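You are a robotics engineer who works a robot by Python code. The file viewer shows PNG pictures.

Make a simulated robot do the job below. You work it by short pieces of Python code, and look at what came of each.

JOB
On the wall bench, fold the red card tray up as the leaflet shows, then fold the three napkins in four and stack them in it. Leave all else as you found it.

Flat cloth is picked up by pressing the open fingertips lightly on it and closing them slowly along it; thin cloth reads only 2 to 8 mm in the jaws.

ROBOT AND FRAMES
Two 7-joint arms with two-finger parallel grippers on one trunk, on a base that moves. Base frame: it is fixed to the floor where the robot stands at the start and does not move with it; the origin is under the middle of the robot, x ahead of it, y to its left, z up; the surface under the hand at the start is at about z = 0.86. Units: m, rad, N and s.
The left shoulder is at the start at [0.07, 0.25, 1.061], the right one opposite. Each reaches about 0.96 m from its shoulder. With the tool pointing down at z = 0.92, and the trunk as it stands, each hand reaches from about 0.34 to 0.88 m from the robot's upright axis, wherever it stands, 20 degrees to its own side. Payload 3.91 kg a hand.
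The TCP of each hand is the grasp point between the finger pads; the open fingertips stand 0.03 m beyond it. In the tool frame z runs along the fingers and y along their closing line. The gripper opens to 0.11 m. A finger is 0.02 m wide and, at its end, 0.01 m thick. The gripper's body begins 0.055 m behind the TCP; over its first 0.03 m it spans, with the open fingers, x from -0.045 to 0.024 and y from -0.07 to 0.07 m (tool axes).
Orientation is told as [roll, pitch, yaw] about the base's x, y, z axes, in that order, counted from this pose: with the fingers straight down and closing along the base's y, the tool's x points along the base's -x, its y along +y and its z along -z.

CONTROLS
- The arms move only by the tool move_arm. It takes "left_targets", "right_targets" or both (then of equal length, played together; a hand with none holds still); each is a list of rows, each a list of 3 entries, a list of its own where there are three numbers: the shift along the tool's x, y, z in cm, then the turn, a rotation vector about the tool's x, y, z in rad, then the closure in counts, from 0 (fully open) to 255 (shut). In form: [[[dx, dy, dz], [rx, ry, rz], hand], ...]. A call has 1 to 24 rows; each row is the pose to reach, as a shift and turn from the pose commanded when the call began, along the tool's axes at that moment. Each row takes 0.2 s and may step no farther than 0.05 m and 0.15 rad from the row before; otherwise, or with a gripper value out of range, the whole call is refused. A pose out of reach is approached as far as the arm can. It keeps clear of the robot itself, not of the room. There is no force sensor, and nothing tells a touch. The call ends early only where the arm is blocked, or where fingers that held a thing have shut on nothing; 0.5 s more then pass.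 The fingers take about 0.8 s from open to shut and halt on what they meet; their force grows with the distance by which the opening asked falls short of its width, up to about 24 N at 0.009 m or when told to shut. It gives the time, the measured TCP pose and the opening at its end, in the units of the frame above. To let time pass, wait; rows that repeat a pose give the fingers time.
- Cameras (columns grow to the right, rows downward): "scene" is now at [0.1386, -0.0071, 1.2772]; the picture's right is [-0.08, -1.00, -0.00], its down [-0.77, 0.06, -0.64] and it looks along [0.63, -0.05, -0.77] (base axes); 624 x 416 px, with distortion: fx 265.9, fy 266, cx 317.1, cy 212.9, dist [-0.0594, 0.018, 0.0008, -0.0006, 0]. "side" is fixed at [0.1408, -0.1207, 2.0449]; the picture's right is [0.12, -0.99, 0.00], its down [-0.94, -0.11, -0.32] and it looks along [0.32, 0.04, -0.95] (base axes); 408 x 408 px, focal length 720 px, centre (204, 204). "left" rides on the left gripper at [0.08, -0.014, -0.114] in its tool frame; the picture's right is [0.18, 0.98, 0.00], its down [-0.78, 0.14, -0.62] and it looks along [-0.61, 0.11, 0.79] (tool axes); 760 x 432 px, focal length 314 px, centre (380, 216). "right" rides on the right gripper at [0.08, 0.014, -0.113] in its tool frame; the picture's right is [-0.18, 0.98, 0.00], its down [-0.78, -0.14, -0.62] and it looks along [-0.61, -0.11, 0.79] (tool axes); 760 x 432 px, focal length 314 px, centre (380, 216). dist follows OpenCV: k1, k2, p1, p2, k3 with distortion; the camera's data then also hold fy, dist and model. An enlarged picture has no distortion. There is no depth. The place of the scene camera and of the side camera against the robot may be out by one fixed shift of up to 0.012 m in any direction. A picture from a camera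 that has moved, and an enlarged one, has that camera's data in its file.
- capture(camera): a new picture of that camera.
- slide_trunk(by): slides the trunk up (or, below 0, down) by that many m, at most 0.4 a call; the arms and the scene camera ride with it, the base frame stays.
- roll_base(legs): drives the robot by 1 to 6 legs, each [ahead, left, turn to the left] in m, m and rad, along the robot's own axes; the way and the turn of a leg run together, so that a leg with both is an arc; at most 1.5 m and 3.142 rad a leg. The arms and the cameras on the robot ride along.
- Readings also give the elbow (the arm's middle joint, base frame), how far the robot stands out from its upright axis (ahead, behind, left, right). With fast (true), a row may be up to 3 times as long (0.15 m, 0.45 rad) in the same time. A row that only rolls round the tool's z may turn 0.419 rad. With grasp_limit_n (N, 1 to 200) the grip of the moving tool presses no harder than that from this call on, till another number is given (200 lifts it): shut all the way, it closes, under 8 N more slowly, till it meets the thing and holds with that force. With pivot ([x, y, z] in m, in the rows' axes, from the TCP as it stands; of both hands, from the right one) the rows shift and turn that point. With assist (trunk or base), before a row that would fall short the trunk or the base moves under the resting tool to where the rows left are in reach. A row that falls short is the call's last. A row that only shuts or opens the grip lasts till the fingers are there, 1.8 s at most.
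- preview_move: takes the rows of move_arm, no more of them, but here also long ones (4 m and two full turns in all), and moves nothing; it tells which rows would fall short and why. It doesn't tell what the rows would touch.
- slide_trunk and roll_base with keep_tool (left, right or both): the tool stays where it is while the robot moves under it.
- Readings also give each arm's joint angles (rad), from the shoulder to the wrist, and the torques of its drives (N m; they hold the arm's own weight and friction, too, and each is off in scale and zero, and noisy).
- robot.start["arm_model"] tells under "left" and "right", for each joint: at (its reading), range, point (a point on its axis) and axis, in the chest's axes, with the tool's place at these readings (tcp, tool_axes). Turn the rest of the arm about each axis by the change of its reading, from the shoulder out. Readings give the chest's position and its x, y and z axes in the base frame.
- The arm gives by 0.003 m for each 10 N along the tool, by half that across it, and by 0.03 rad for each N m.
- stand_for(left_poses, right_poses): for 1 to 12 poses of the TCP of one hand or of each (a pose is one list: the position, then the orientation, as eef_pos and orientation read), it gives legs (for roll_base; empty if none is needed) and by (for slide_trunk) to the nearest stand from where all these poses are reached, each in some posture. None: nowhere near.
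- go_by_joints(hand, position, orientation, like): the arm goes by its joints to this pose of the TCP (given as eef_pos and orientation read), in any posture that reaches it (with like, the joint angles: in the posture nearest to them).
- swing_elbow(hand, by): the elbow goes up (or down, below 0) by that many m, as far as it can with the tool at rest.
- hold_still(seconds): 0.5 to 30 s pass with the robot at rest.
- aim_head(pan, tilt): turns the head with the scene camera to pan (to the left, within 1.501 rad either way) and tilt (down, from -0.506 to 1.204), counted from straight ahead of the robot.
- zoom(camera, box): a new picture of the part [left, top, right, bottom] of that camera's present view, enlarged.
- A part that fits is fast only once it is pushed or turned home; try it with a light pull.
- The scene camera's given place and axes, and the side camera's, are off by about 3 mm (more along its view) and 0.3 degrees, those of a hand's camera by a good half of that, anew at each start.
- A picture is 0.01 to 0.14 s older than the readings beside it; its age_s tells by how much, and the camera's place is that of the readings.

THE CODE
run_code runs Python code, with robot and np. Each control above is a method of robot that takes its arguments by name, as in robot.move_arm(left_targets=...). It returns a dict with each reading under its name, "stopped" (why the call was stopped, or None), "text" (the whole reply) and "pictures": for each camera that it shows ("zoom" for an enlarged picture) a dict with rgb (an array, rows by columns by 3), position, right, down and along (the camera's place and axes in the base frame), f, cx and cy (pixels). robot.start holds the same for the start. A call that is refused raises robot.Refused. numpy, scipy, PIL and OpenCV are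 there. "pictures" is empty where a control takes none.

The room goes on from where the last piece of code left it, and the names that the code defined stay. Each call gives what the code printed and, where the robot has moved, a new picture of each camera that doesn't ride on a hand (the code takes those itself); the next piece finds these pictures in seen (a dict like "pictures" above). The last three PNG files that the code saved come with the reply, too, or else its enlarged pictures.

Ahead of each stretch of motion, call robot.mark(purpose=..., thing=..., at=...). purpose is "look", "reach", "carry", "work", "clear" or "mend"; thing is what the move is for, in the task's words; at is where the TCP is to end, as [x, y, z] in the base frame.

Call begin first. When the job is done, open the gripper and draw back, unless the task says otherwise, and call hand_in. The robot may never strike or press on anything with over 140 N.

Request:
begin()

```text
The code runs in /workdir/runs/start0.
time_s: 0.0
left_eef_pos: [0.5576, 0.1707, 1.0954]
left_orientation: [0.004, 0.002, 0.002]
left_opening: 0.1099
left_joint angles: [2.101, 0.654, -1.696, 1.696, -1.133, 1.719, -2.093]
left_joint torques: [19.64, -1.22, 8.34, -3.64, 0.14, -0.19, -0.09]
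left_elbow: [0.355, 0.4779, 1.225]
right_eef_pos: [0.4741, -0.3287, 1.0708]
right_orientation: [0.002, 0.0, 0.002]
right_opening: 0.1099
right_joint angles: [2.361, 1.08, -1.969, 1.986, -1.124, 1.714, -2.279]
right_joint torques: [18.98, -9.85, 6.9, -3.46, 0.07, 0.0, 0.05]
right_elbow: [0.219, -0.5942, 1.1999]
trunk travel left (down, up): [-0.496, 0.444]
robot x, y, heading: [-0.0007, 0.0003, 0.002]
stands out: [0.61, 0.29, 0.55, 0.68]
chest position: [0.0038, -0.0008, 1.0603]
chest axes: [[1.0, 0.0, -0.0035], [0.0, 1.0, 0.0006], [0.0035, -0.0006, 1.0]]
head pan, tilt: [-0.075, 0.878]
at 0 s; pictures: scene, side
```

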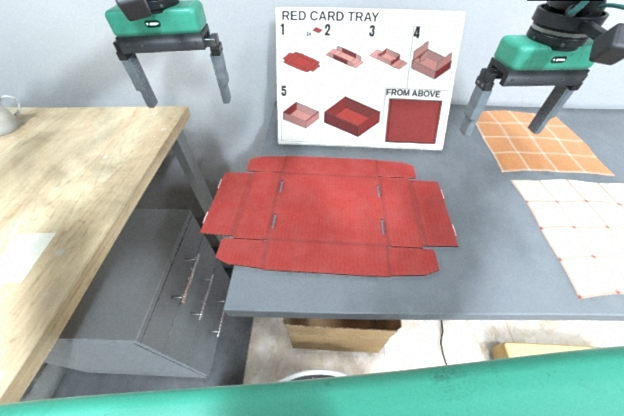

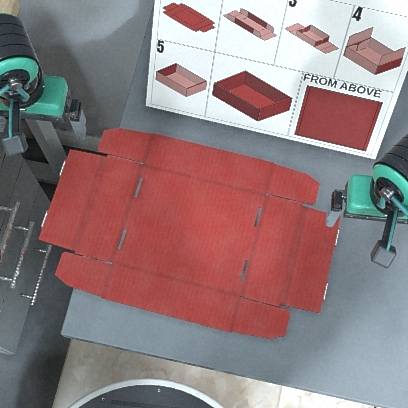

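```python
from PIL import Image
import cv2
print(robot.start.keys())
def save(p,name):
    Image.fromarray(np.asarray(p['rgb']).astype(np.uint8)).save(name)
z=robot.zoom(camera='scene',box=[270,0,470,155]); print(z['text']); save(z['pictures']['zoom'],'a.png')
z=robot.zoom(camera='side',box=[140,0,408,165]); save(z['pictures']['zoom'],'b.png')
z=robot.zoom(camera='scene',box=[190,140,470,300]); save(z['pictures']['zoom'],'c.png')
print({k:v for k,v in z['pictures']['zoom'].items() if k!='rgb'}, z['pictures']['zoom']['rgb'].shape)
print(robot.start['arm_model'])
```

```text
dict_keys(['stopped', 'text', 'time_s', 'left_eef_pos', 'left_orientation', 'left_opening', 'left_joint angles', 'left_joint torques', 'left_elbow', 'right_eef_pos', 'right_orientation', 'right_opening', 'right_joint angles', 'right_joint torques', 'right_elbow', 'trunk travel left (down, up)', 'robot x, y, heading', 'stands out', 'chest position', 'chest axes', 'head pan, tilt', 'pictures', 'arm_model'])
2.51 times; it has an f, cx and cy of its own
{'position': array([ 0.1386, -0.0071,  1.2772]), 'right': array([-7.580e-02, -9.971e-01, -3.000e-04]), 'down': array([-0.7696,  0.0587, -0.6358]), 'along': array([ 0.634 , -0.048 , -0.7718]), 'f': 580.4, 'cx': 282.1, 'cy': 191.1, 'age_s': 0.038} (414, 624, 3)
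{'left': {'at': [2.1012, 0.65432, -1.69611, 1.69559, -1.13237, 1.71897, -2.09335], 'range': [[-1.15192, 2.96706], [-0.40143, 2.56563], [-2.56563, 2.56563], [0.03491, 2.51327], [-2.86234, 2.86234], [-2.00713, 2.00713], [-3.00197, 3.00197]], 'point': [[0.0663, 0.175, 0.0005], [0.0663, 0.2506, 0.0004], [0.1482, 0.3237, 0.0488], [0.3512, 0.4784, 0.1658], [0.4246, 0.3871, 0.1918], [0.5489, 0.1715, 0.2292], [0.5492, 0.1717, 0.1742]], 'axis': [[0.0, -1.0, 0.0006], [-0.5088, 0.0005, 0.8609], [-0.683, -0.6089, -0.4034], [0.4394, 0.0986, -0.8929], [-0.4938, 0.8568, -0.1484], [0.8659, 0.5001, 0.0059], [-0.0054, -0.0023, 1.0]], 'slides': [False, False, False, False, False, False, False], 'tcp': [0.5499, 0.172, 0.0392], 'tool_axes': [[-1.0, -0.0011, -0.0054], [-0.0012, 1.0, 0.0023], [0.0054, 0.0023, -1.0]]}, 'right': {'at': [2.36195, 1.08123, -1.96873, 1.98653, -1.12347, 1.71322, -2.27923], 'range': [[-1.15192, 2.96706], [-0.40143, 2.56563], [-2.56563, 2.56563], [0.03491, 2.51327], [-2.86234, 2.86234], [-2.00713, 2.00713], [-3.00197, 3.00197]], 'point': [[0.0663, -0.1738, 0.0007], [0.0663, -0.2494, 0.0007], [0.1058, -0.3552, 0.041], [0.215, -0.5936, 0.1413], [0.3038, -0.5171, 0.1674], [0.4651, -0.3276, 0.2043], [0.4655, -0.3276, 0.1493]], 'axis': [[0.0, -1.0, 0.0006], [0.7136, -0.0004, -0.7006], [0.3295, -0.8823, 0.3361], [-0.4183, 0.1828, 0.8897], [0.6413, 0.7531, 0.1468], [-0.7609, 0.6488, -0.0048], [0.0069, 0.0006, -1.0]], 'slides': [False, False, False, False, False, False, False], 'tcp': [0.4664, -0.3275, 0.0143], 'tool_axes': [[-1.0, -0.0023, -0.0069], [-0.0023, 1.0, 0.0006], [0.0069, 0.0006, -1.0]]}}
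at 0 s; pictures: a.png, b.png, c.png
```

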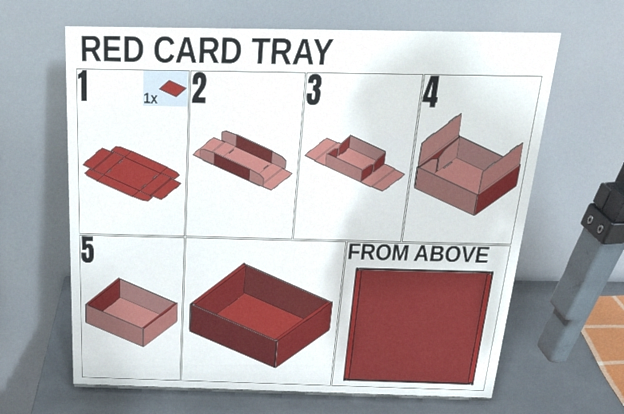

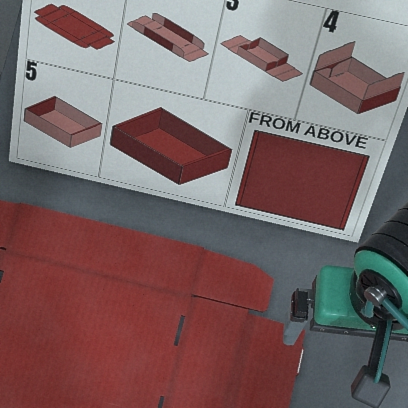

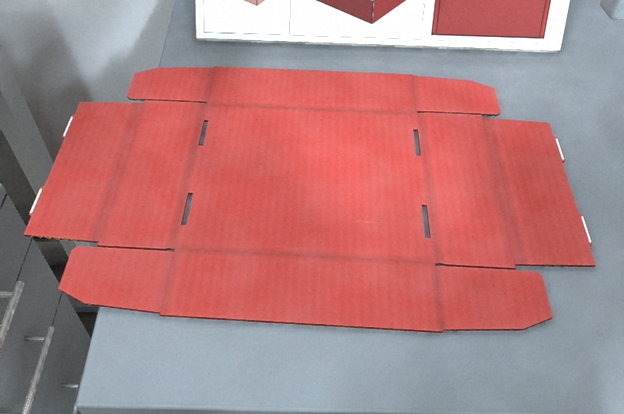

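```python
ims=[]
for b in ([325,35,415,95],[385,30,475,95],[280,85,385,150]):
    z=robot.zoom(camera='scene',box=b); ims.append(z['pictures']['zoom']['rgb'])
for i,n in enumerate('abc'):
    Image.fromarray(ims[i]).resize((1248,828),Image.LANCZOS).save(n+'.png')
```

```text
at 0 s; pictures: a.png, b.png, c.png
```

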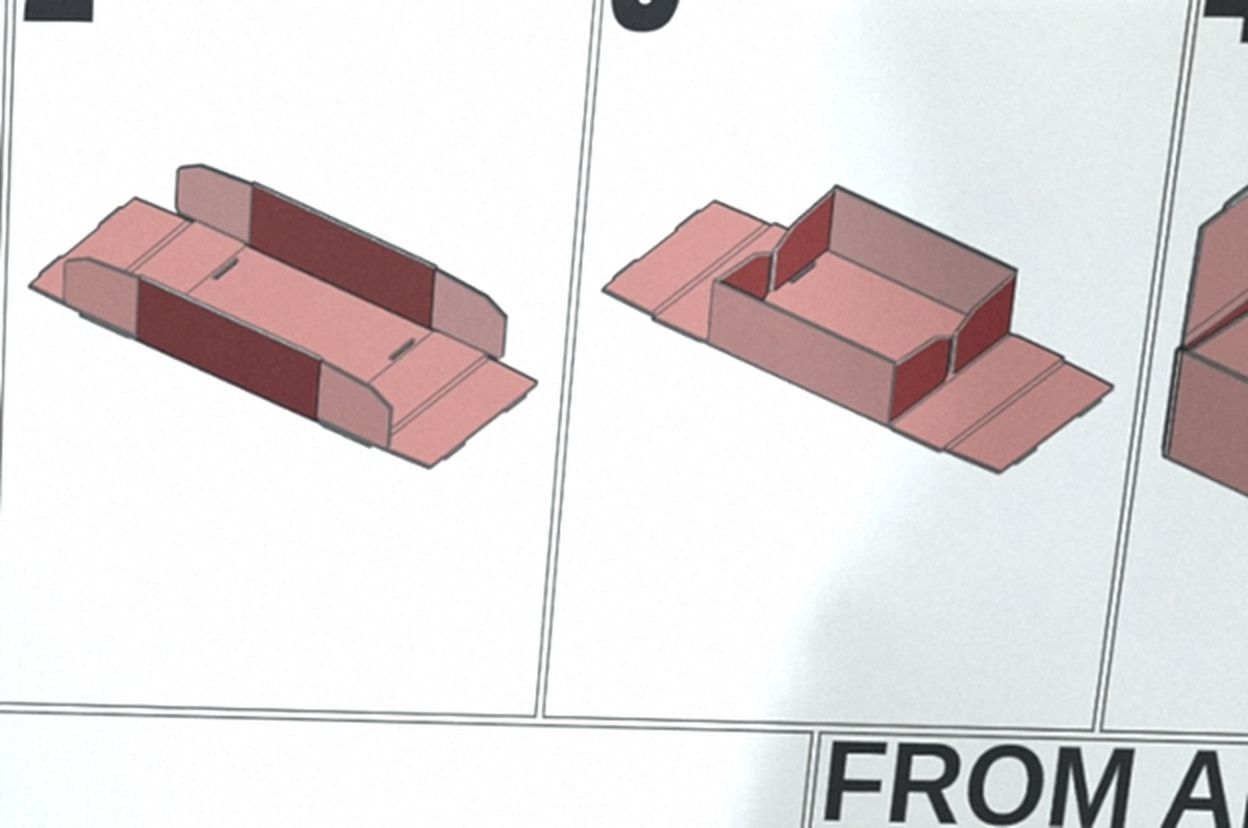

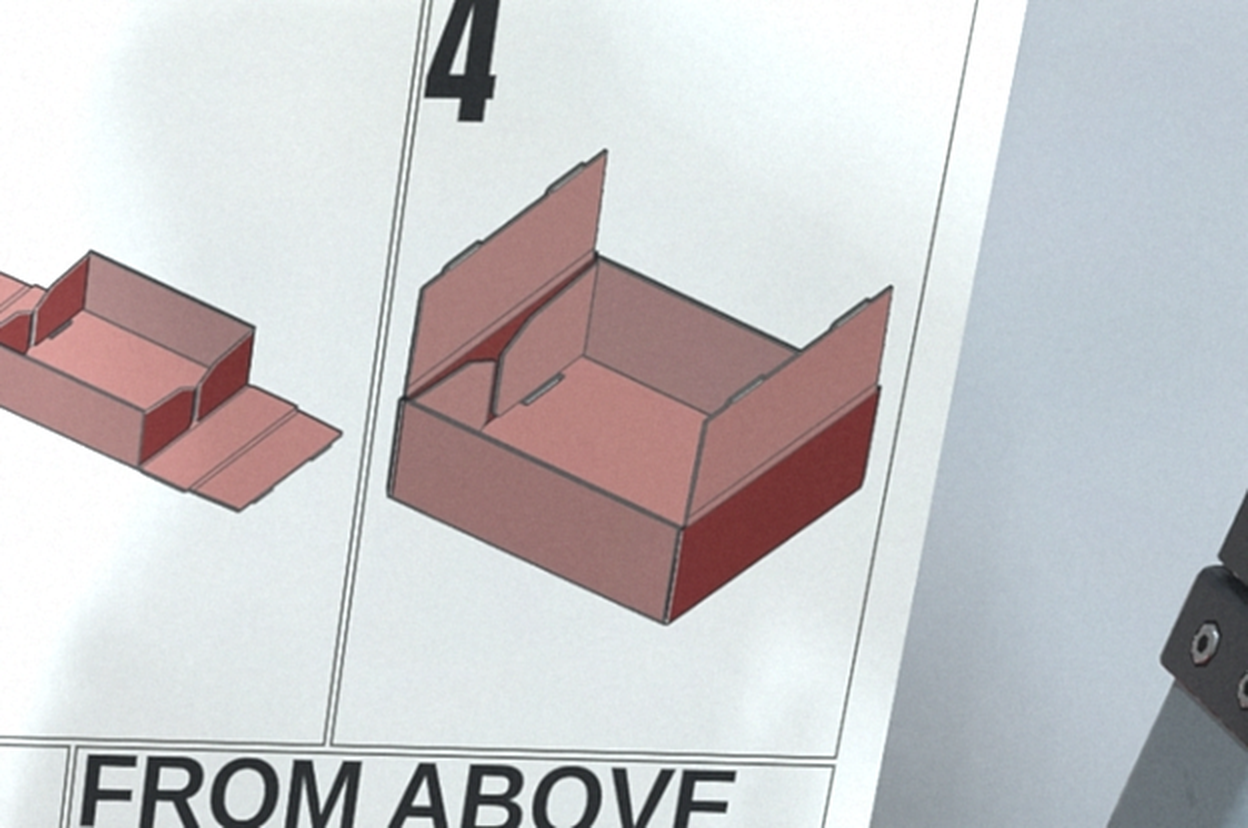

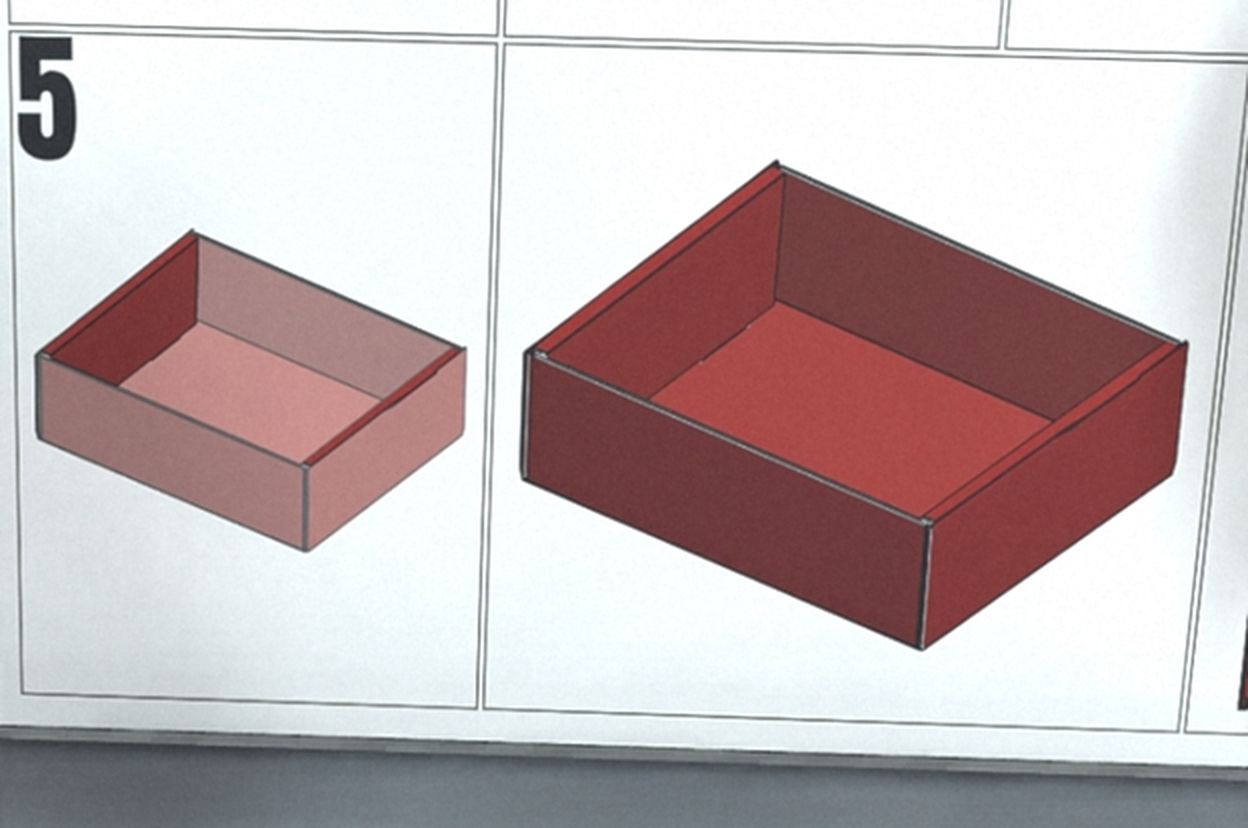

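```python
L=robot.capture(camera='left'); R=robot.capture(camera='right')
print(L['text']); print(L['pictures'].keys())
save(L['pictures']['left'],'a.png'); save(R['pictures']['right'],'b.png')
z=robot.zoom(camera='side',box=[25,100,355,360]); 
Image.fromarray(z['pictures']['zoom']['rgb']).resize((1020,1020),Image.LANCZOS).save('c.png')
for c in (L['pictures']['left'],R['pictures']['right'],z['pictures']['zoom'],robot.start['pictures']['scene'],robot.start['pictures']['side']):
    print({k:v for k,v in c.items() if k!='rgb'},c['rgb'].shape)
```

```text
taken
dict_keys(['left'])
{'position': array([0.4776, 0.1564, 1.2096]), 'right': array([-0.1793,  0.9838,  0.0038]), 'down': array([0.777 , 0.1392, 0.614 ]), 'along': array([ 0.6035,  0.113 , -0.7894]), 'f': 313.5, 'cx': 380.0, 'cy': 216.0, 'age_s': 0.026} (432, 760, 3)
{'position': array([ 0.394 , -0.3151,  1.184 ]), 'right': array([0.1761, 0.9844, 0.0017]), 'down': array([ 0.7765, -0.14  ,  0.6143]), 'along': array([ 0.605 , -0.1068, -0.7891]), 'f': 313.5, 'cx': 380.0, 'cy': 216.0, 'age_s': 0.019} (432, 760, 3)
{'position': array([ 0.1408, -0.1207,  2.0449]), 'right': array([ 0.1161, -0.9932,  0.    ]), 'down': array([-0.9407, -0.11  , -0.321 ]), 'along': array([ 0.3188,  0.0373, -0.9471]), 'f': 889.6, 'cx': 221.3, 'cy': 171.9, 'age_s': 0.036} (408, 408, 3)
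{'position': array([ 0.1386, -0.0071,  1.2772]), 'right': array([-7.580e-02, -9.971e-01, -3.000e-04]), 'down': array([-0.7696,  0.0587, -0.6358]), 'along': array([ 0.634 , -0.048 , -0.7718]), 'f': 265.9, 'cx': 317.1, 'cy': 212.9, 'fy': 266.0, 'dist': array([-0.0594,  0.018 ,  0.0008, -0.0006,  0.    ]), 'model': 'radial', 'age_s': 0.038} (416, 624, 3)
{'position': array([ 0.1408, -0.1207,  2.0449]), 'right': array([ 0.1161, -0.9932,  0.    ]), 'down': array([-0.9407, -0.11  , -0.321 ]), 'along': array([ 0.3188,  0.0373, -0.9471]), 'f': 719.5, 'cx': 204.0, 'cy': 204.0, 'age_s': 0.036} (408, 408, 3)
at 0 s; pictures: a.png, b.png, c.png
```

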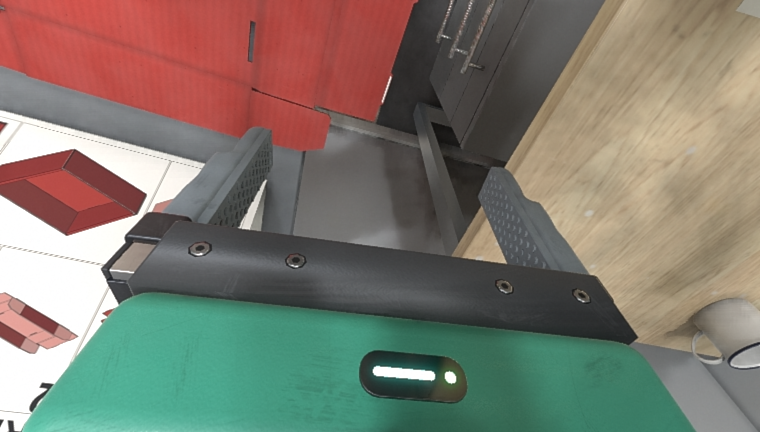

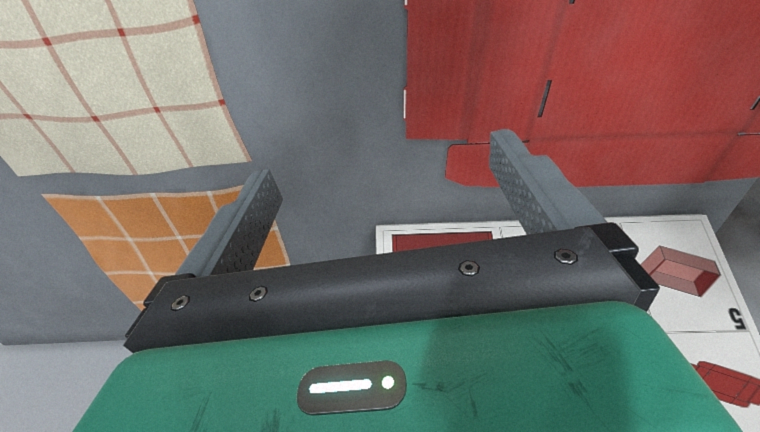

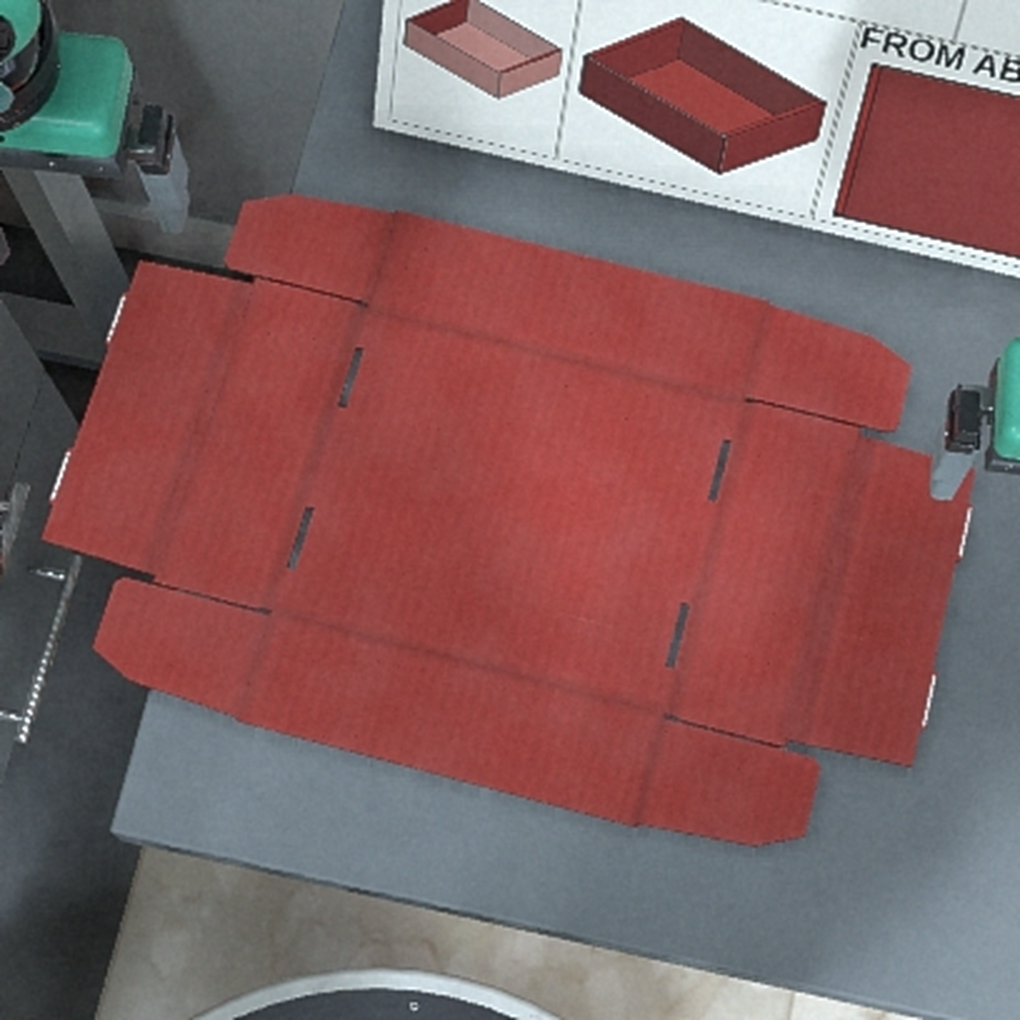

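```python
from scipy.spatial.transform import Rotation as Rot
def proj(c,P):
    P=np.asarray(P,float); d=P-c['position']
    x=d@c['right']; y=d@c['down']; z=d@c['along']
    x=x/z; y=y/z
    if 'dist' in c:
        k1,k2,p1,p2,k3=c['dist']; r2=x*x+y*y; s=1+k1*r2+k2*r2**2+k3*r2**3
        x,y=x*s+2*p1*x*y+p2*(r2+2*x*x), y*s+p1*(r2+2*y*y)+2*p2*x*y
    return np.stack([c['f']*x+c['cx'],c.get('fy',c['f'])*y+c['cy']],-1)
def ray(c,u,v):
    if 'dist' in c:
        K=np.array([[c['f'],0,c['cx']],[0,c.get('fy',c['f']),c['cy']],[0,0,1]])
        x,y=cv2.undistortPoints(np.array([[[u,v]]],float),K,np.array(c['dist'])).ravel()
    else: x=(u-c['cx'])/c['f']; y=(v-c['cy'])/c['f']
    d=c['along']+x*c['right']+y*c['down']; return d/np.linalg.norm(d)
def hit(c,u,v,z):
    d=ray(c,u,v); return c['position']+d*(z-c['position'][2])/d[2]
def tri(obs):
    A=np.zeros((3,3));b=np.zeros(3)
    for c,u,v in obs:
        d=ray(c,u,v); M=np.eye(3)-np.outer(d,d); A+=M; b+=M@c['position']
    P=np.linalg.solve(A,b)
    return P,[float(np.linalg.norm(np.cross(P-c['position'],ray(c,u,v)))) for c,u,v in obs]
def ortho(c,x0,x1,y0,y1,z,res=0.0005,grid=0.05):
    xs=np.arange(x1,x0,-res); ys=np.arange(y1,y0,-res)
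    X,Y=np.meshgrid(xs,ys,indexing='ij'); P=np.stack([X,Y,np.full_like(X,z)],-1)
    uv=proj(c,P).astype(np.float32)
    im=cv2.remap(np.ascontiguousarray(c['rgb']),uv[...,0]-0.5,uv[...,1]-0.5,cv2.INTER_CUBIC)
    if grid:
        ov=im.copy()
        for x in np.arange(np.ceil(x0/grid)*grid,x1,grid):
            r=int(round((x1-x)/res)); cv2.line(ov,(0,r),(im.shape[1],r),(255,255,0),1); cv2.putText(im,'%.2f'%x,(2,r-2),0,0.45,(0,255,255),1); cv2.putText(ov,'%.2f'%x,(2,r-2),0,0.45,(0,255,255),1)
        for y in np.arange(np.ceil(y0/grid)*grid,y1,grid):
            q=int(round((y1-y)/res)); cv2.line(ov,(q,0),(q,im.shape[0]),(255,255,0),1); cv2.putText(im,'%.2f'%y,(q+2,12),0,0.45,(0,255,255),1); cv2.putText(ov,'%.2f'%y,(q+2,12),0,0.45,(0,255,255),1)
        im=cv2.addWeighted(im,0.65,ov,0.35,0)
    return im
def sv(im,n): Image.fromarray(im).save(n)
def zoom(cam,box): return robot.zoom(camera=cam,box=[int(b) for b in box])['pictures']['zoom']
def cap(cam): return robot.capture(camera=cam)['pictures'][cam]
zs=zoom('side',[25,100,355,360]); zc=zoom('scene',[190,140,470,300]); cl=cap('left'); cr=cap('right')
sv(ortho(zs,0.28,0.68,-0.34,0.26,0.86),'a.png'); sv(ortho(zc,0.28,0.68,-0.34,0.26,0.86),'b.png'); sv(ortho(cr,0.28,0.68,-0.34,0.26,0.86),'c.png')
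```

```text
at 0 s; pictures: a.png, b.png, c.png
```

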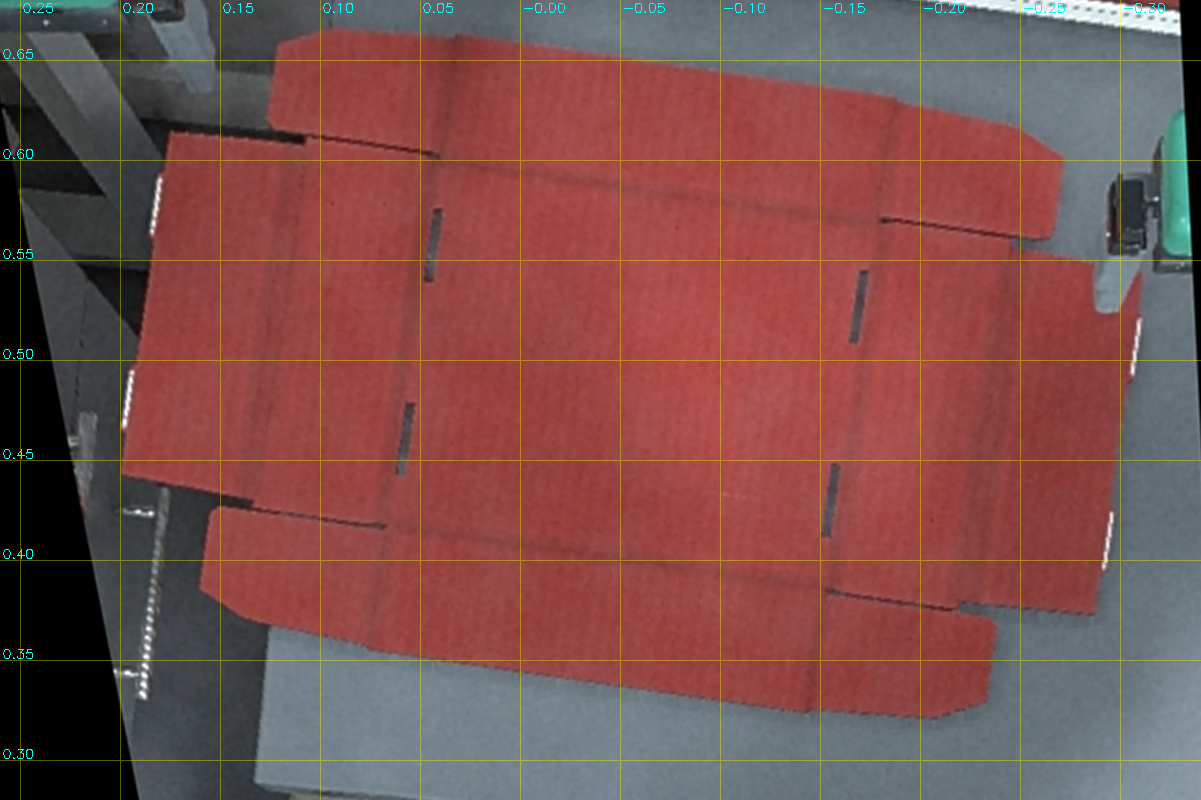

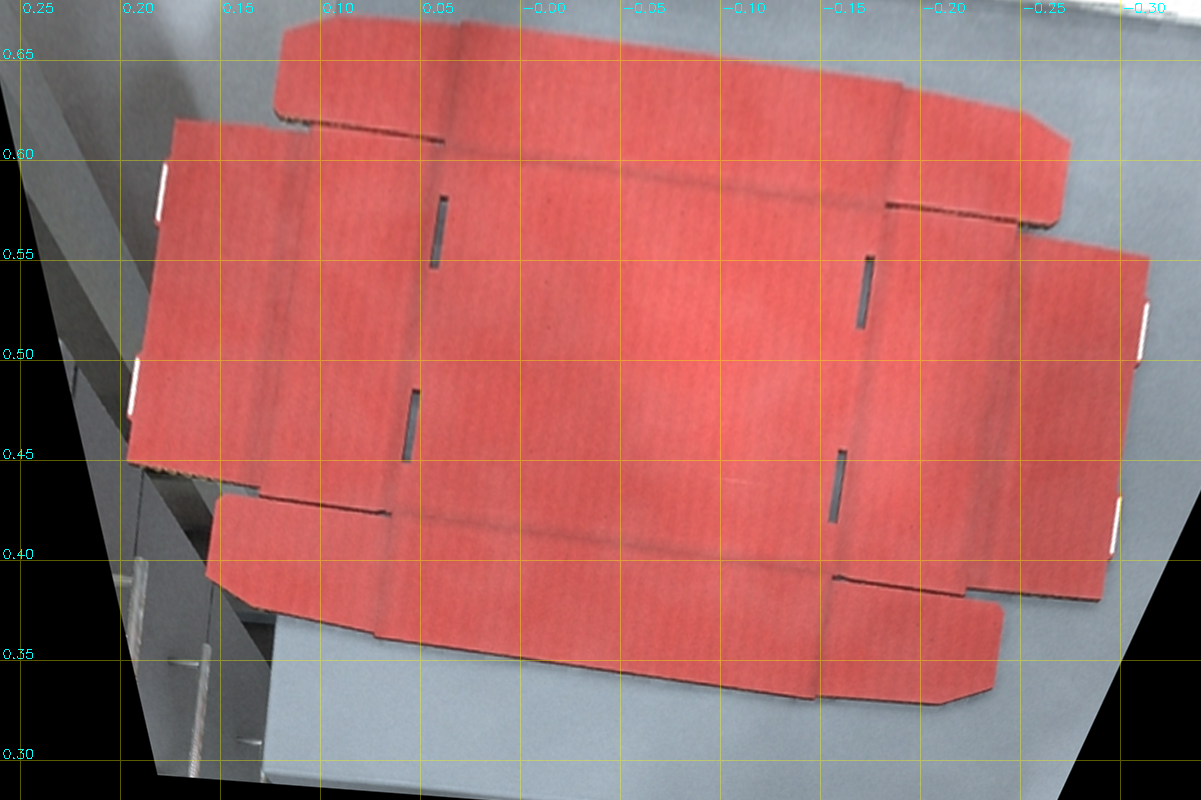

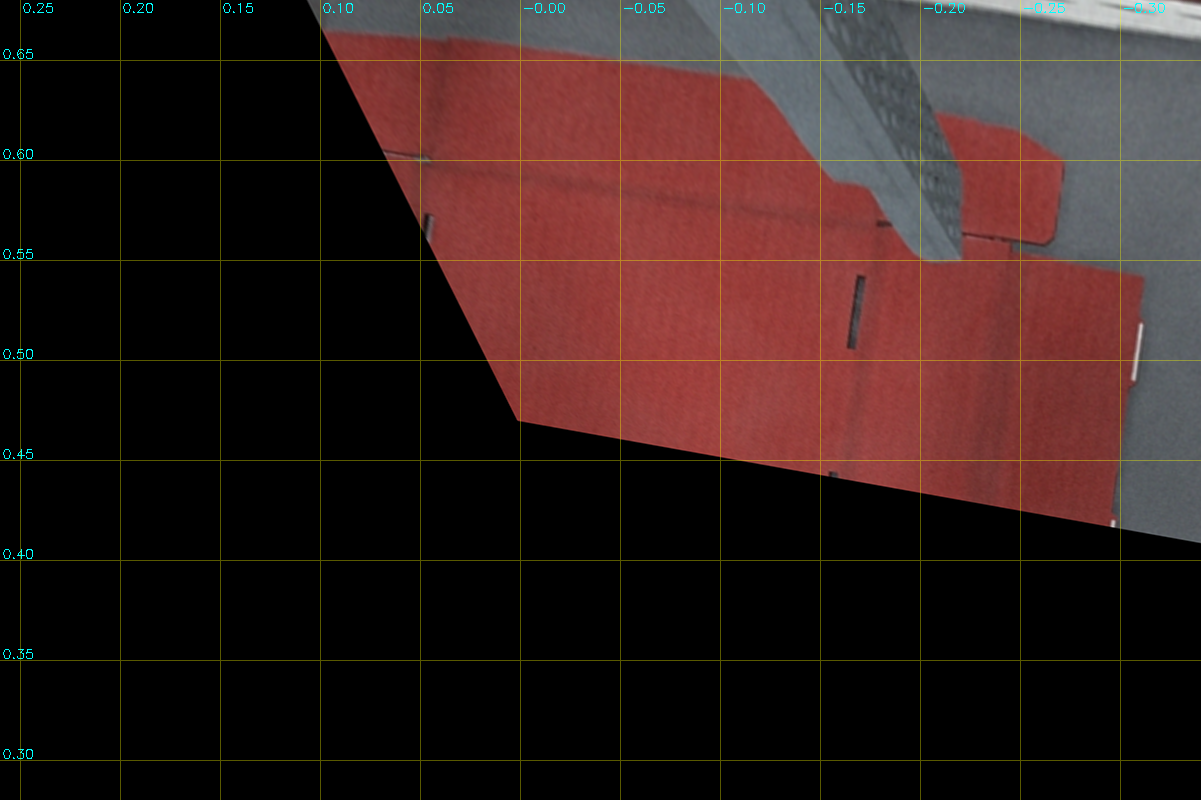

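```python
def big(c,n,s=2):
    im=Image.fromarray(c['rgb']); im.resize((im.width*s,im.height*s),Image.LANCZOS).save(n)
z1=zoom('scene',[195,205,300,275]); z2=zoom('scene',[370,215,475,285]); z3=zoom('left',[230,0,440,160])
big(z1,'a.png');big(z2,'b.png');big(z3,'c.png')
```

```text
at 0 s; pictures: a.png, b.png, c.png
```

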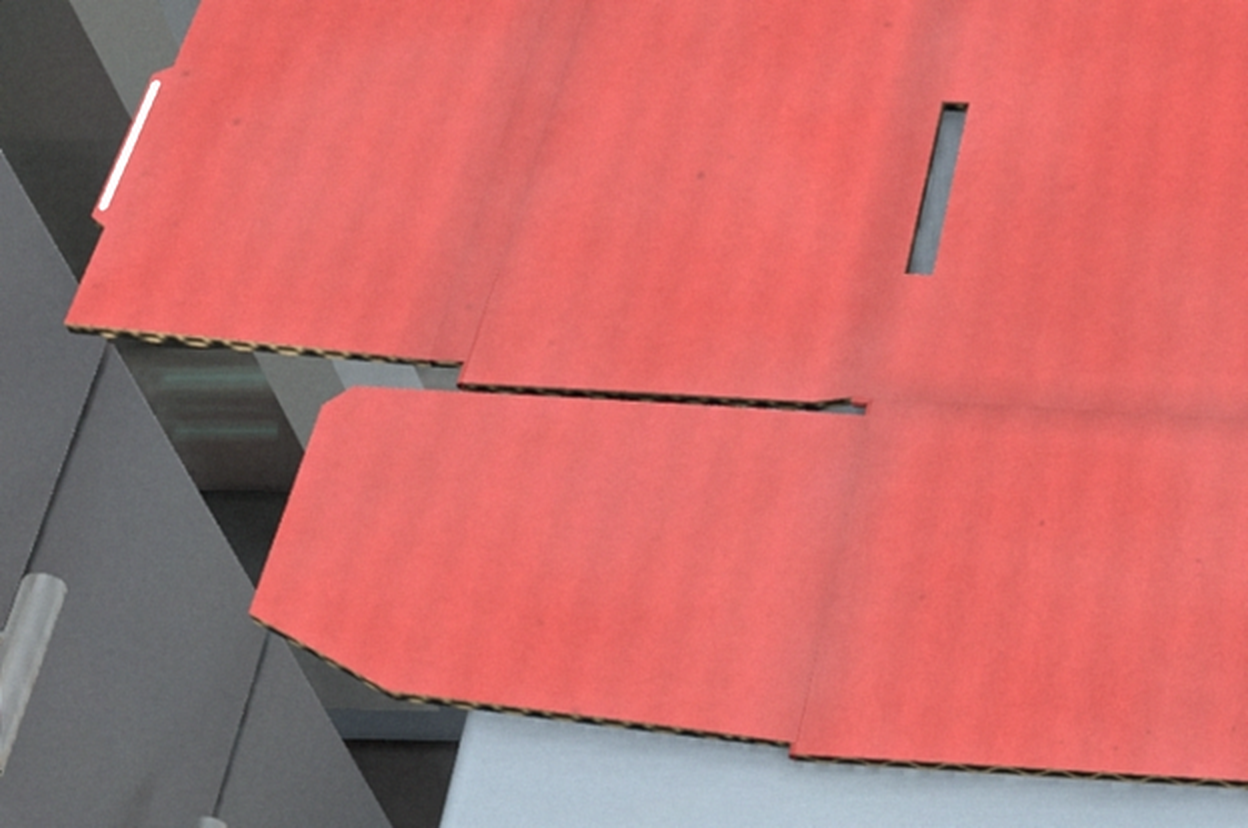

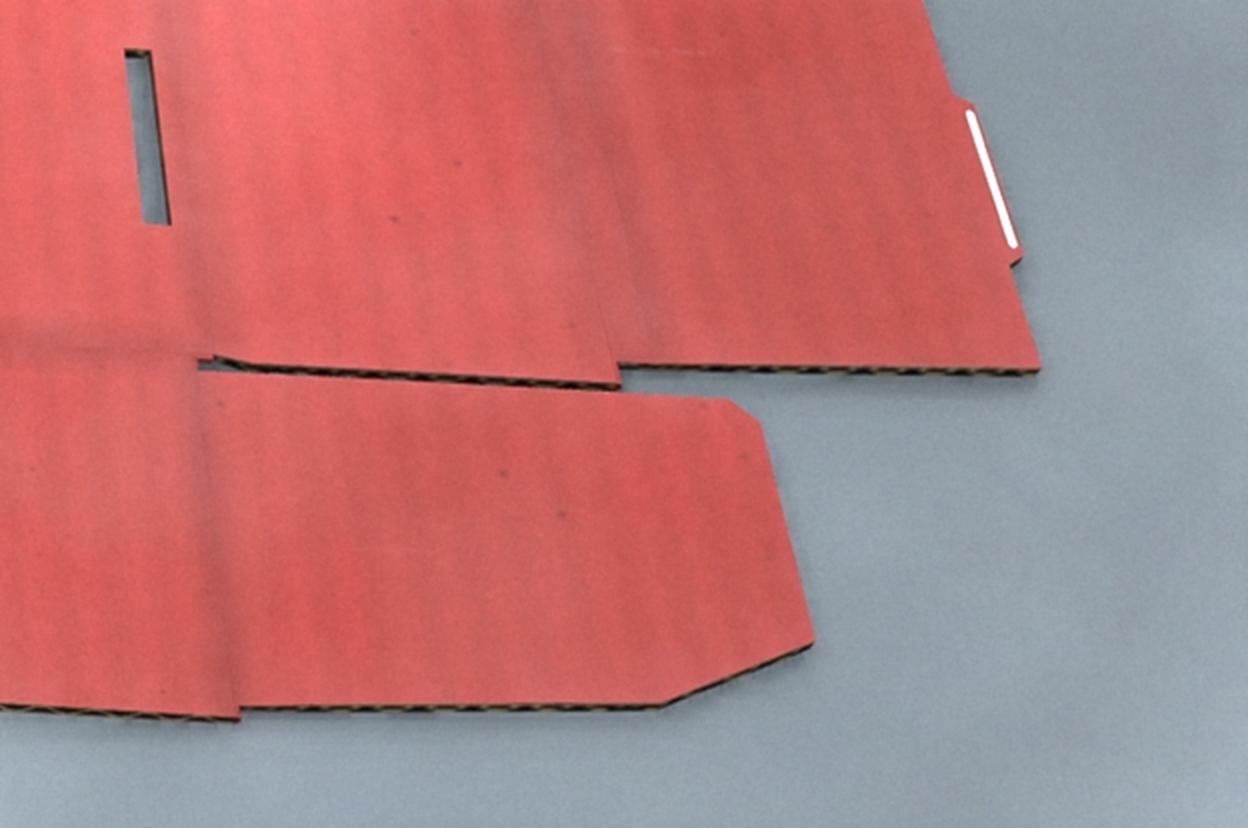

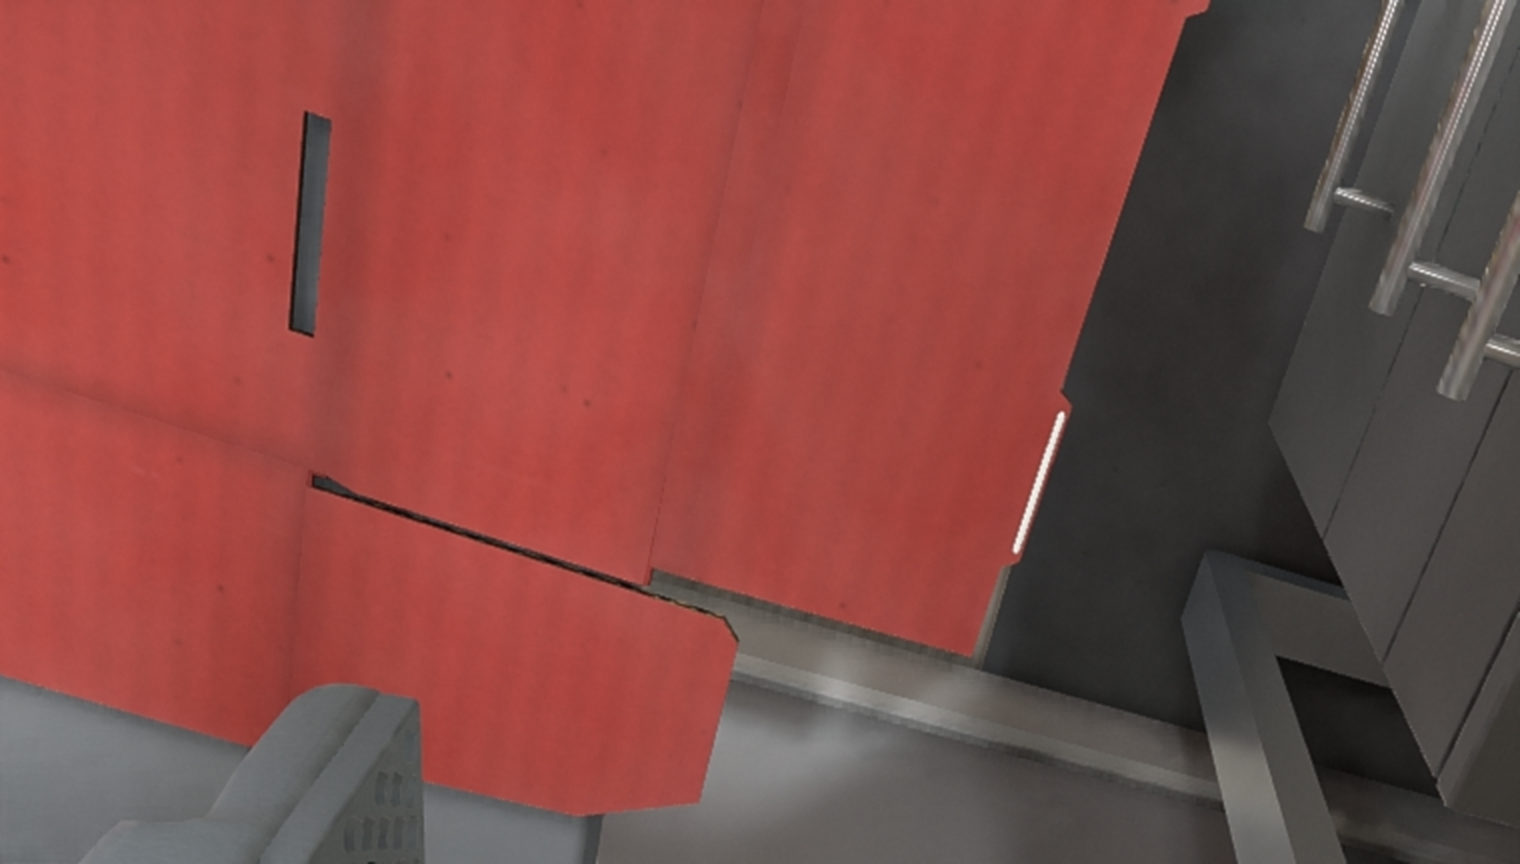

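```python
sc=cap('scene'); sd=cap('side')
big(sc,'a.png',2); 
big(zoom('scene',[90,0,260,115]),'b.png'); big(zoom('scene',[445,0,624,140]),'c.png')
def plane(c,p,q):
    n=np.cross(ray(c,*p),ray(c,*q)); return n/np.linalg.norm(n), c['position']
# wooden table top edge
for z in (0.86,0.9,0.95,1.0,1.02):
    print(z,[hit(sc,*p,z).round(3) for p in [(188,108),(100,240),(0,387)]],[hit(cl,*p,z).round(3) for p in [(621,0),(512,165)]])
print('leaflet bottom',[hit(sc,*p,0.86).round(3) for p in [(278,144),(443,151)]],[hit(sd,*p,0.86).round(3) for p in [(146,106),(376,159)]])
print('bench',[hit(sc,*p,0.86).round(3) for p in [(224,310),(600,316),(231,268),(255,148),(271,103),(600,110)]])
```

```text
0.86 [array([0.934, 0.335, 0.86 ]), array([0.446, 0.391, 0.86 ]), array([0.209, 0.42 , 0.86 ])] [array([0.457, 0.38 , 0.86 ]), array([0.636, 0.355, 0.86 ])]
0.9 [array([0.857, 0.302, 0.9  ]), array([0.416, 0.353, 0.9  ]), array([0.202, 0.379, 0.9  ])] [array([0.46 , 0.354, 0.9  ]), array([0.618, 0.332, 0.9  ])]
0.95 [array([0.762, 0.261, 0.95 ]), array([0.38 , 0.305, 0.95 ]), array([0.194, 0.328, 0.95 ])] [array([0.463, 0.322, 0.95 ]), array([0.595, 0.304, 0.95 ])]
1.0 [array([0.667, 0.22 , 1.   ]), array([0.343, 0.257, 1.   ]), array([0.185, 0.277, 1.   ])] [array([0.466, 0.29 , 1.   ]), array([0.572, 0.276, 1.   ])]
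1.02 [array([0.629, 0.204, 1.02 ]), array([0.328, 0.238, 1.02 ]), array([0.182, 0.256, 1.02 ])] [array([0.467, 0.278, 1.02 ]), array([0.563, 0.264, 1.02 ])]
leaflet bottom [array([0.721, 0.051, 0.86 ]), array([ 0.662, -0.371,  0.86 ])] [array([0.715, 0.053, 0.86 ]), array([ 0.659, -0.368,  0.86 ])]
bench [array([0.295, 0.129, 0.86 ]), array([ 0.234, -0.469,  0.86 ]), array([0.368, 0.126, 0.86 ]), array([0.709, 0.109, 0.86 ]), array([0.938, 0.077, 0.86 ]), array([ 0.841, -0.976,  0.86 ])]
at 0 s; pictures: a.png, b.png, c.png
```

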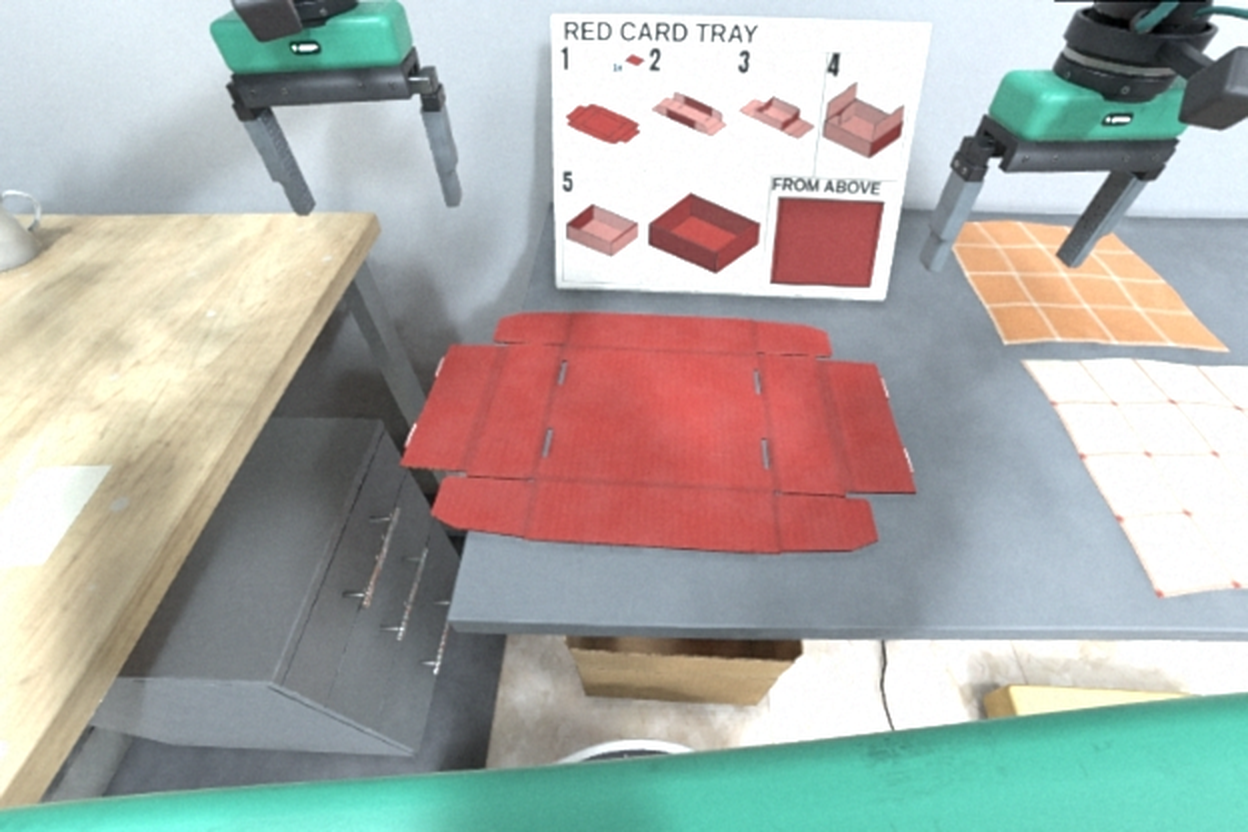

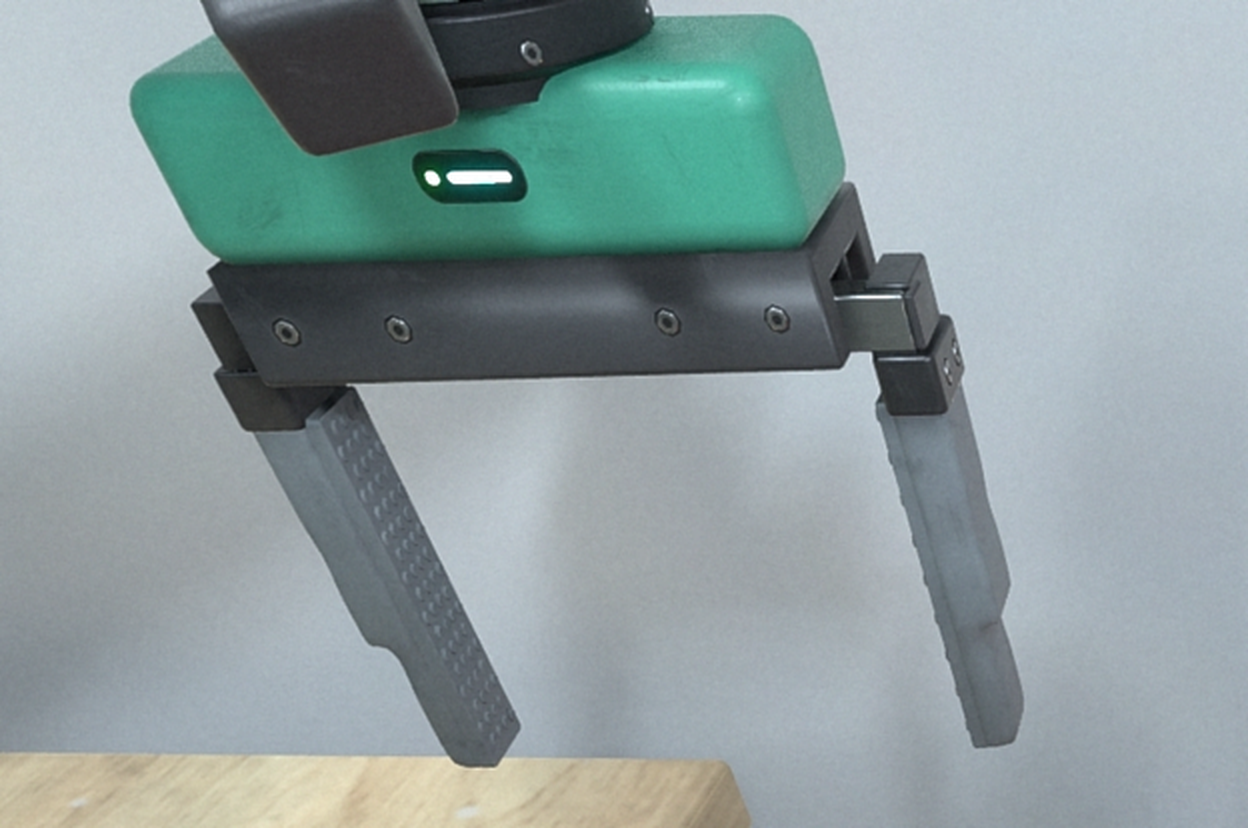

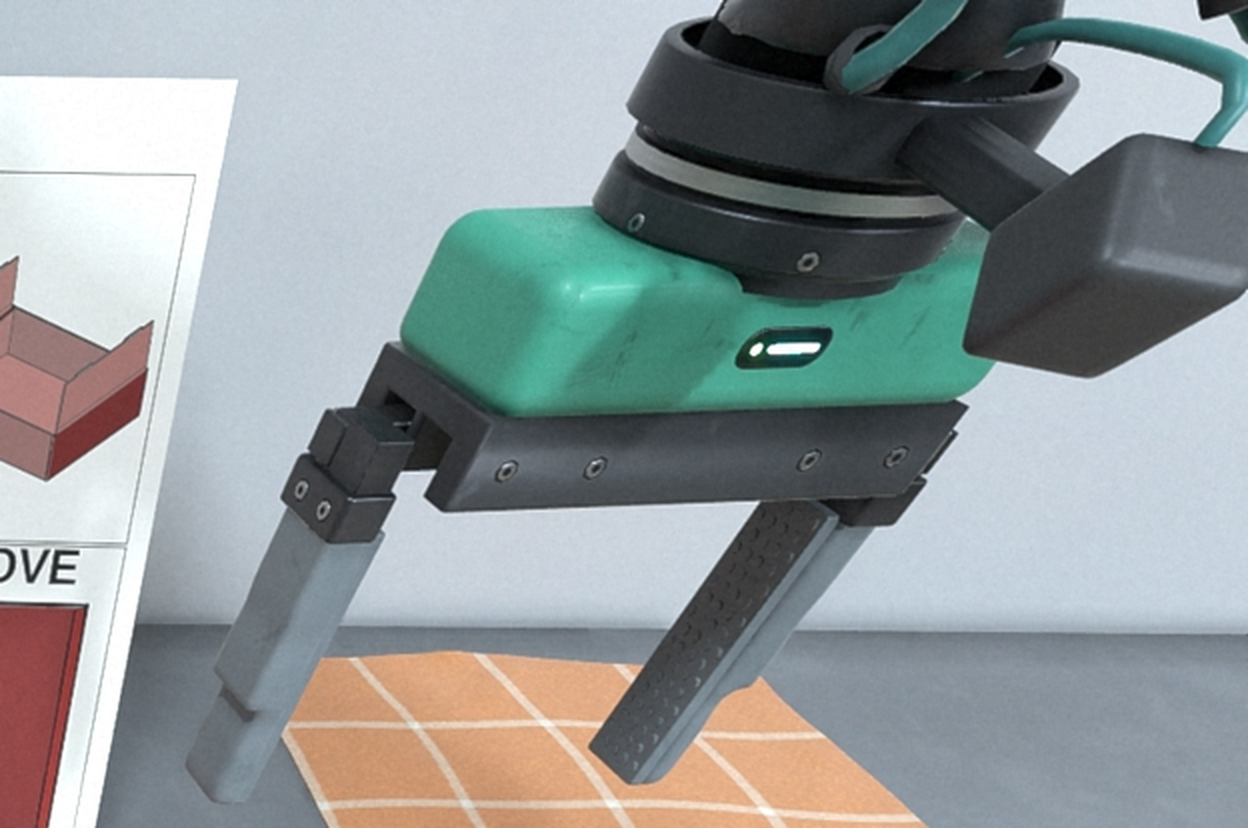

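```python
def frame(C,yaw):
    v=np.array([np.cos(yaw),np.sin(yaw),0]); u=np.array([-np.sin(yaw),np.cos(yaw),0]); return np.array(C,float),u,v
def orthoB(c,F,u0,u1,v0,v1,w=0,res=0.00025,grid=0.01):
    C,U,V=F
    vs=np.arange(v1,v0,-res); us=np.arange(u1,u0,-res)
    VV,UU=np.meshgrid(vs,us,indexing='ij'); P=C+UU[...,None]*U+VV[...,None]*V+np.array([0,0,w])
    uv=proj(c,P).astype(np.float32)
    im=cv2.remap(np.ascontiguousarray(c['rgb']),uv[...,0]-0.5,uv[...,1]-0.5,cv2.INTER_CUBIC)
    if grid:
        ov=im.copy()
        for x in np.arange(np.ceil(v0/grid)*grid,v1,grid):
            r=int(round((v1-x)/res)); cv2.line(ov,(0,r),(im.shape[1],r),(255,255,0),1)
            for o in (im,ov): cv2.putText(o,'%d'%round(x*1000),(2,r-2),0,0.4,(0,255,255),1)
        for y in np.arange(np.ceil(u0/grid)*grid,u1,grid):
            q=int(round((u1-y)/res)); cv2.line(ov,(q,0),(q,im.shape[0]),(255,255,0),1)
            for o in (im,ov): cv2.putText(o,'%d'%round(y*1000),(q+2,12),0,0.4,(0,255,255),1)
        im=cv2.addWeighted(im,0.8,ov,0.2,0)
    return im
F0=frame([0.4925,-0.0565,0.86],np.radians(-8.0))
def slot_center(c,F,u,v):
    # dark/grey slot in the red floor
    im=orthoB(c,F,u-0.016,u+0.016,v-0.032,v+0.032,res=0.0001,grid=0).astype(float)
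    red=(im[...,0]-im[...,1])/(im[...,0]+im[...,1]+1)
    m=(red<0.5*np.median(red)).astype(np.uint8)
    n,lab,st,cen=cv2.connectedComponentsWithStats(m); k=1+np.argmax(st[1:,4])
    return u+0.016-cen[k][0]*0.0001, v+0.032-cen[k][1]*0.0001, st[k,2]*0.1, st[k,3]*0.1
def zoom_at(cam,P,half):
    c=cap(cam); p=proj(c,P); H,W=c['rgb'].shape[:2]
    hw=half; hh=half*H/W
    l=np.clip(p[0]-hw,0,W-2*hw); t=np.clip(p[1]-hh,0,H-2*hh)
    return zoom(cam,[l,t,l+2*hw,t+2*hh])
def B(F,u,v,w=0): return F[0]+u*F[1]+v*F[2]+np.array([0,0,w])
for cam,half in (('side',40),('scene',55),('left',90),('right',90)):
    for u,v in ((0.107,0.049),(0.107,-0.049),(-0.107,0.049),(-0.107,-0.049)):
        p=proj(cap(cam),B(F0,u,v))
        if cam in('left','right') and not(5<p[0]<758 and 15<p[1]<400): continue
        z=zoom_at(cam,B(F0,u,v),half)
        print(cam,u,v,np.round(slot_center(z,F0,u,v),4))
z=zoom('scene',[195,145,335,280]); sv(orthoB(z,F0,0.05,0.27,-0.17,0.17,res=0.0003),'a.png')
z=zoom('side',[30,115,170,320]); sv(orthoB(z,F0,0.05,0.27,-0.17,0.17,res=0.0003),'b.png')
```

```text
side 0.107 0.049 [ 0.1079  0.0501  4.6    36.9   ]
side 0.107 -0.049 [ 0.1083 -0.0478  4.7    36.7   ]
side -0.107 0.049 [-0.1069  0.0493  4.9    36.8   ]
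side -0.107 -0.049 [-0.1065 -0.0485  4.8    36.7   ]
scene 0.107 0.049 [ 0.1062  0.0569  4.2    36.6   ]
scene 0.107 -0.049 [ 0.1062 -0.0407  4.4    36.8   ]
scene -0.107 0.049 [-0.1087  0.0569  4.4    36.6   ]
scene -0.107 -0.049 [-0.1087 -0.041   4.4    36.7   ]
left 0.107 0.049 [ 0.1071  0.0467  4.6    37.1   ]
right 0.107 0.049 [1.114e-01 3.580e-02 3.200e+01 5.200e+01]
right -0.107 0.049 [-0.1061  0.0467  4.6    37.4   ]
at 0 s; pictures: a.png, b.png
```

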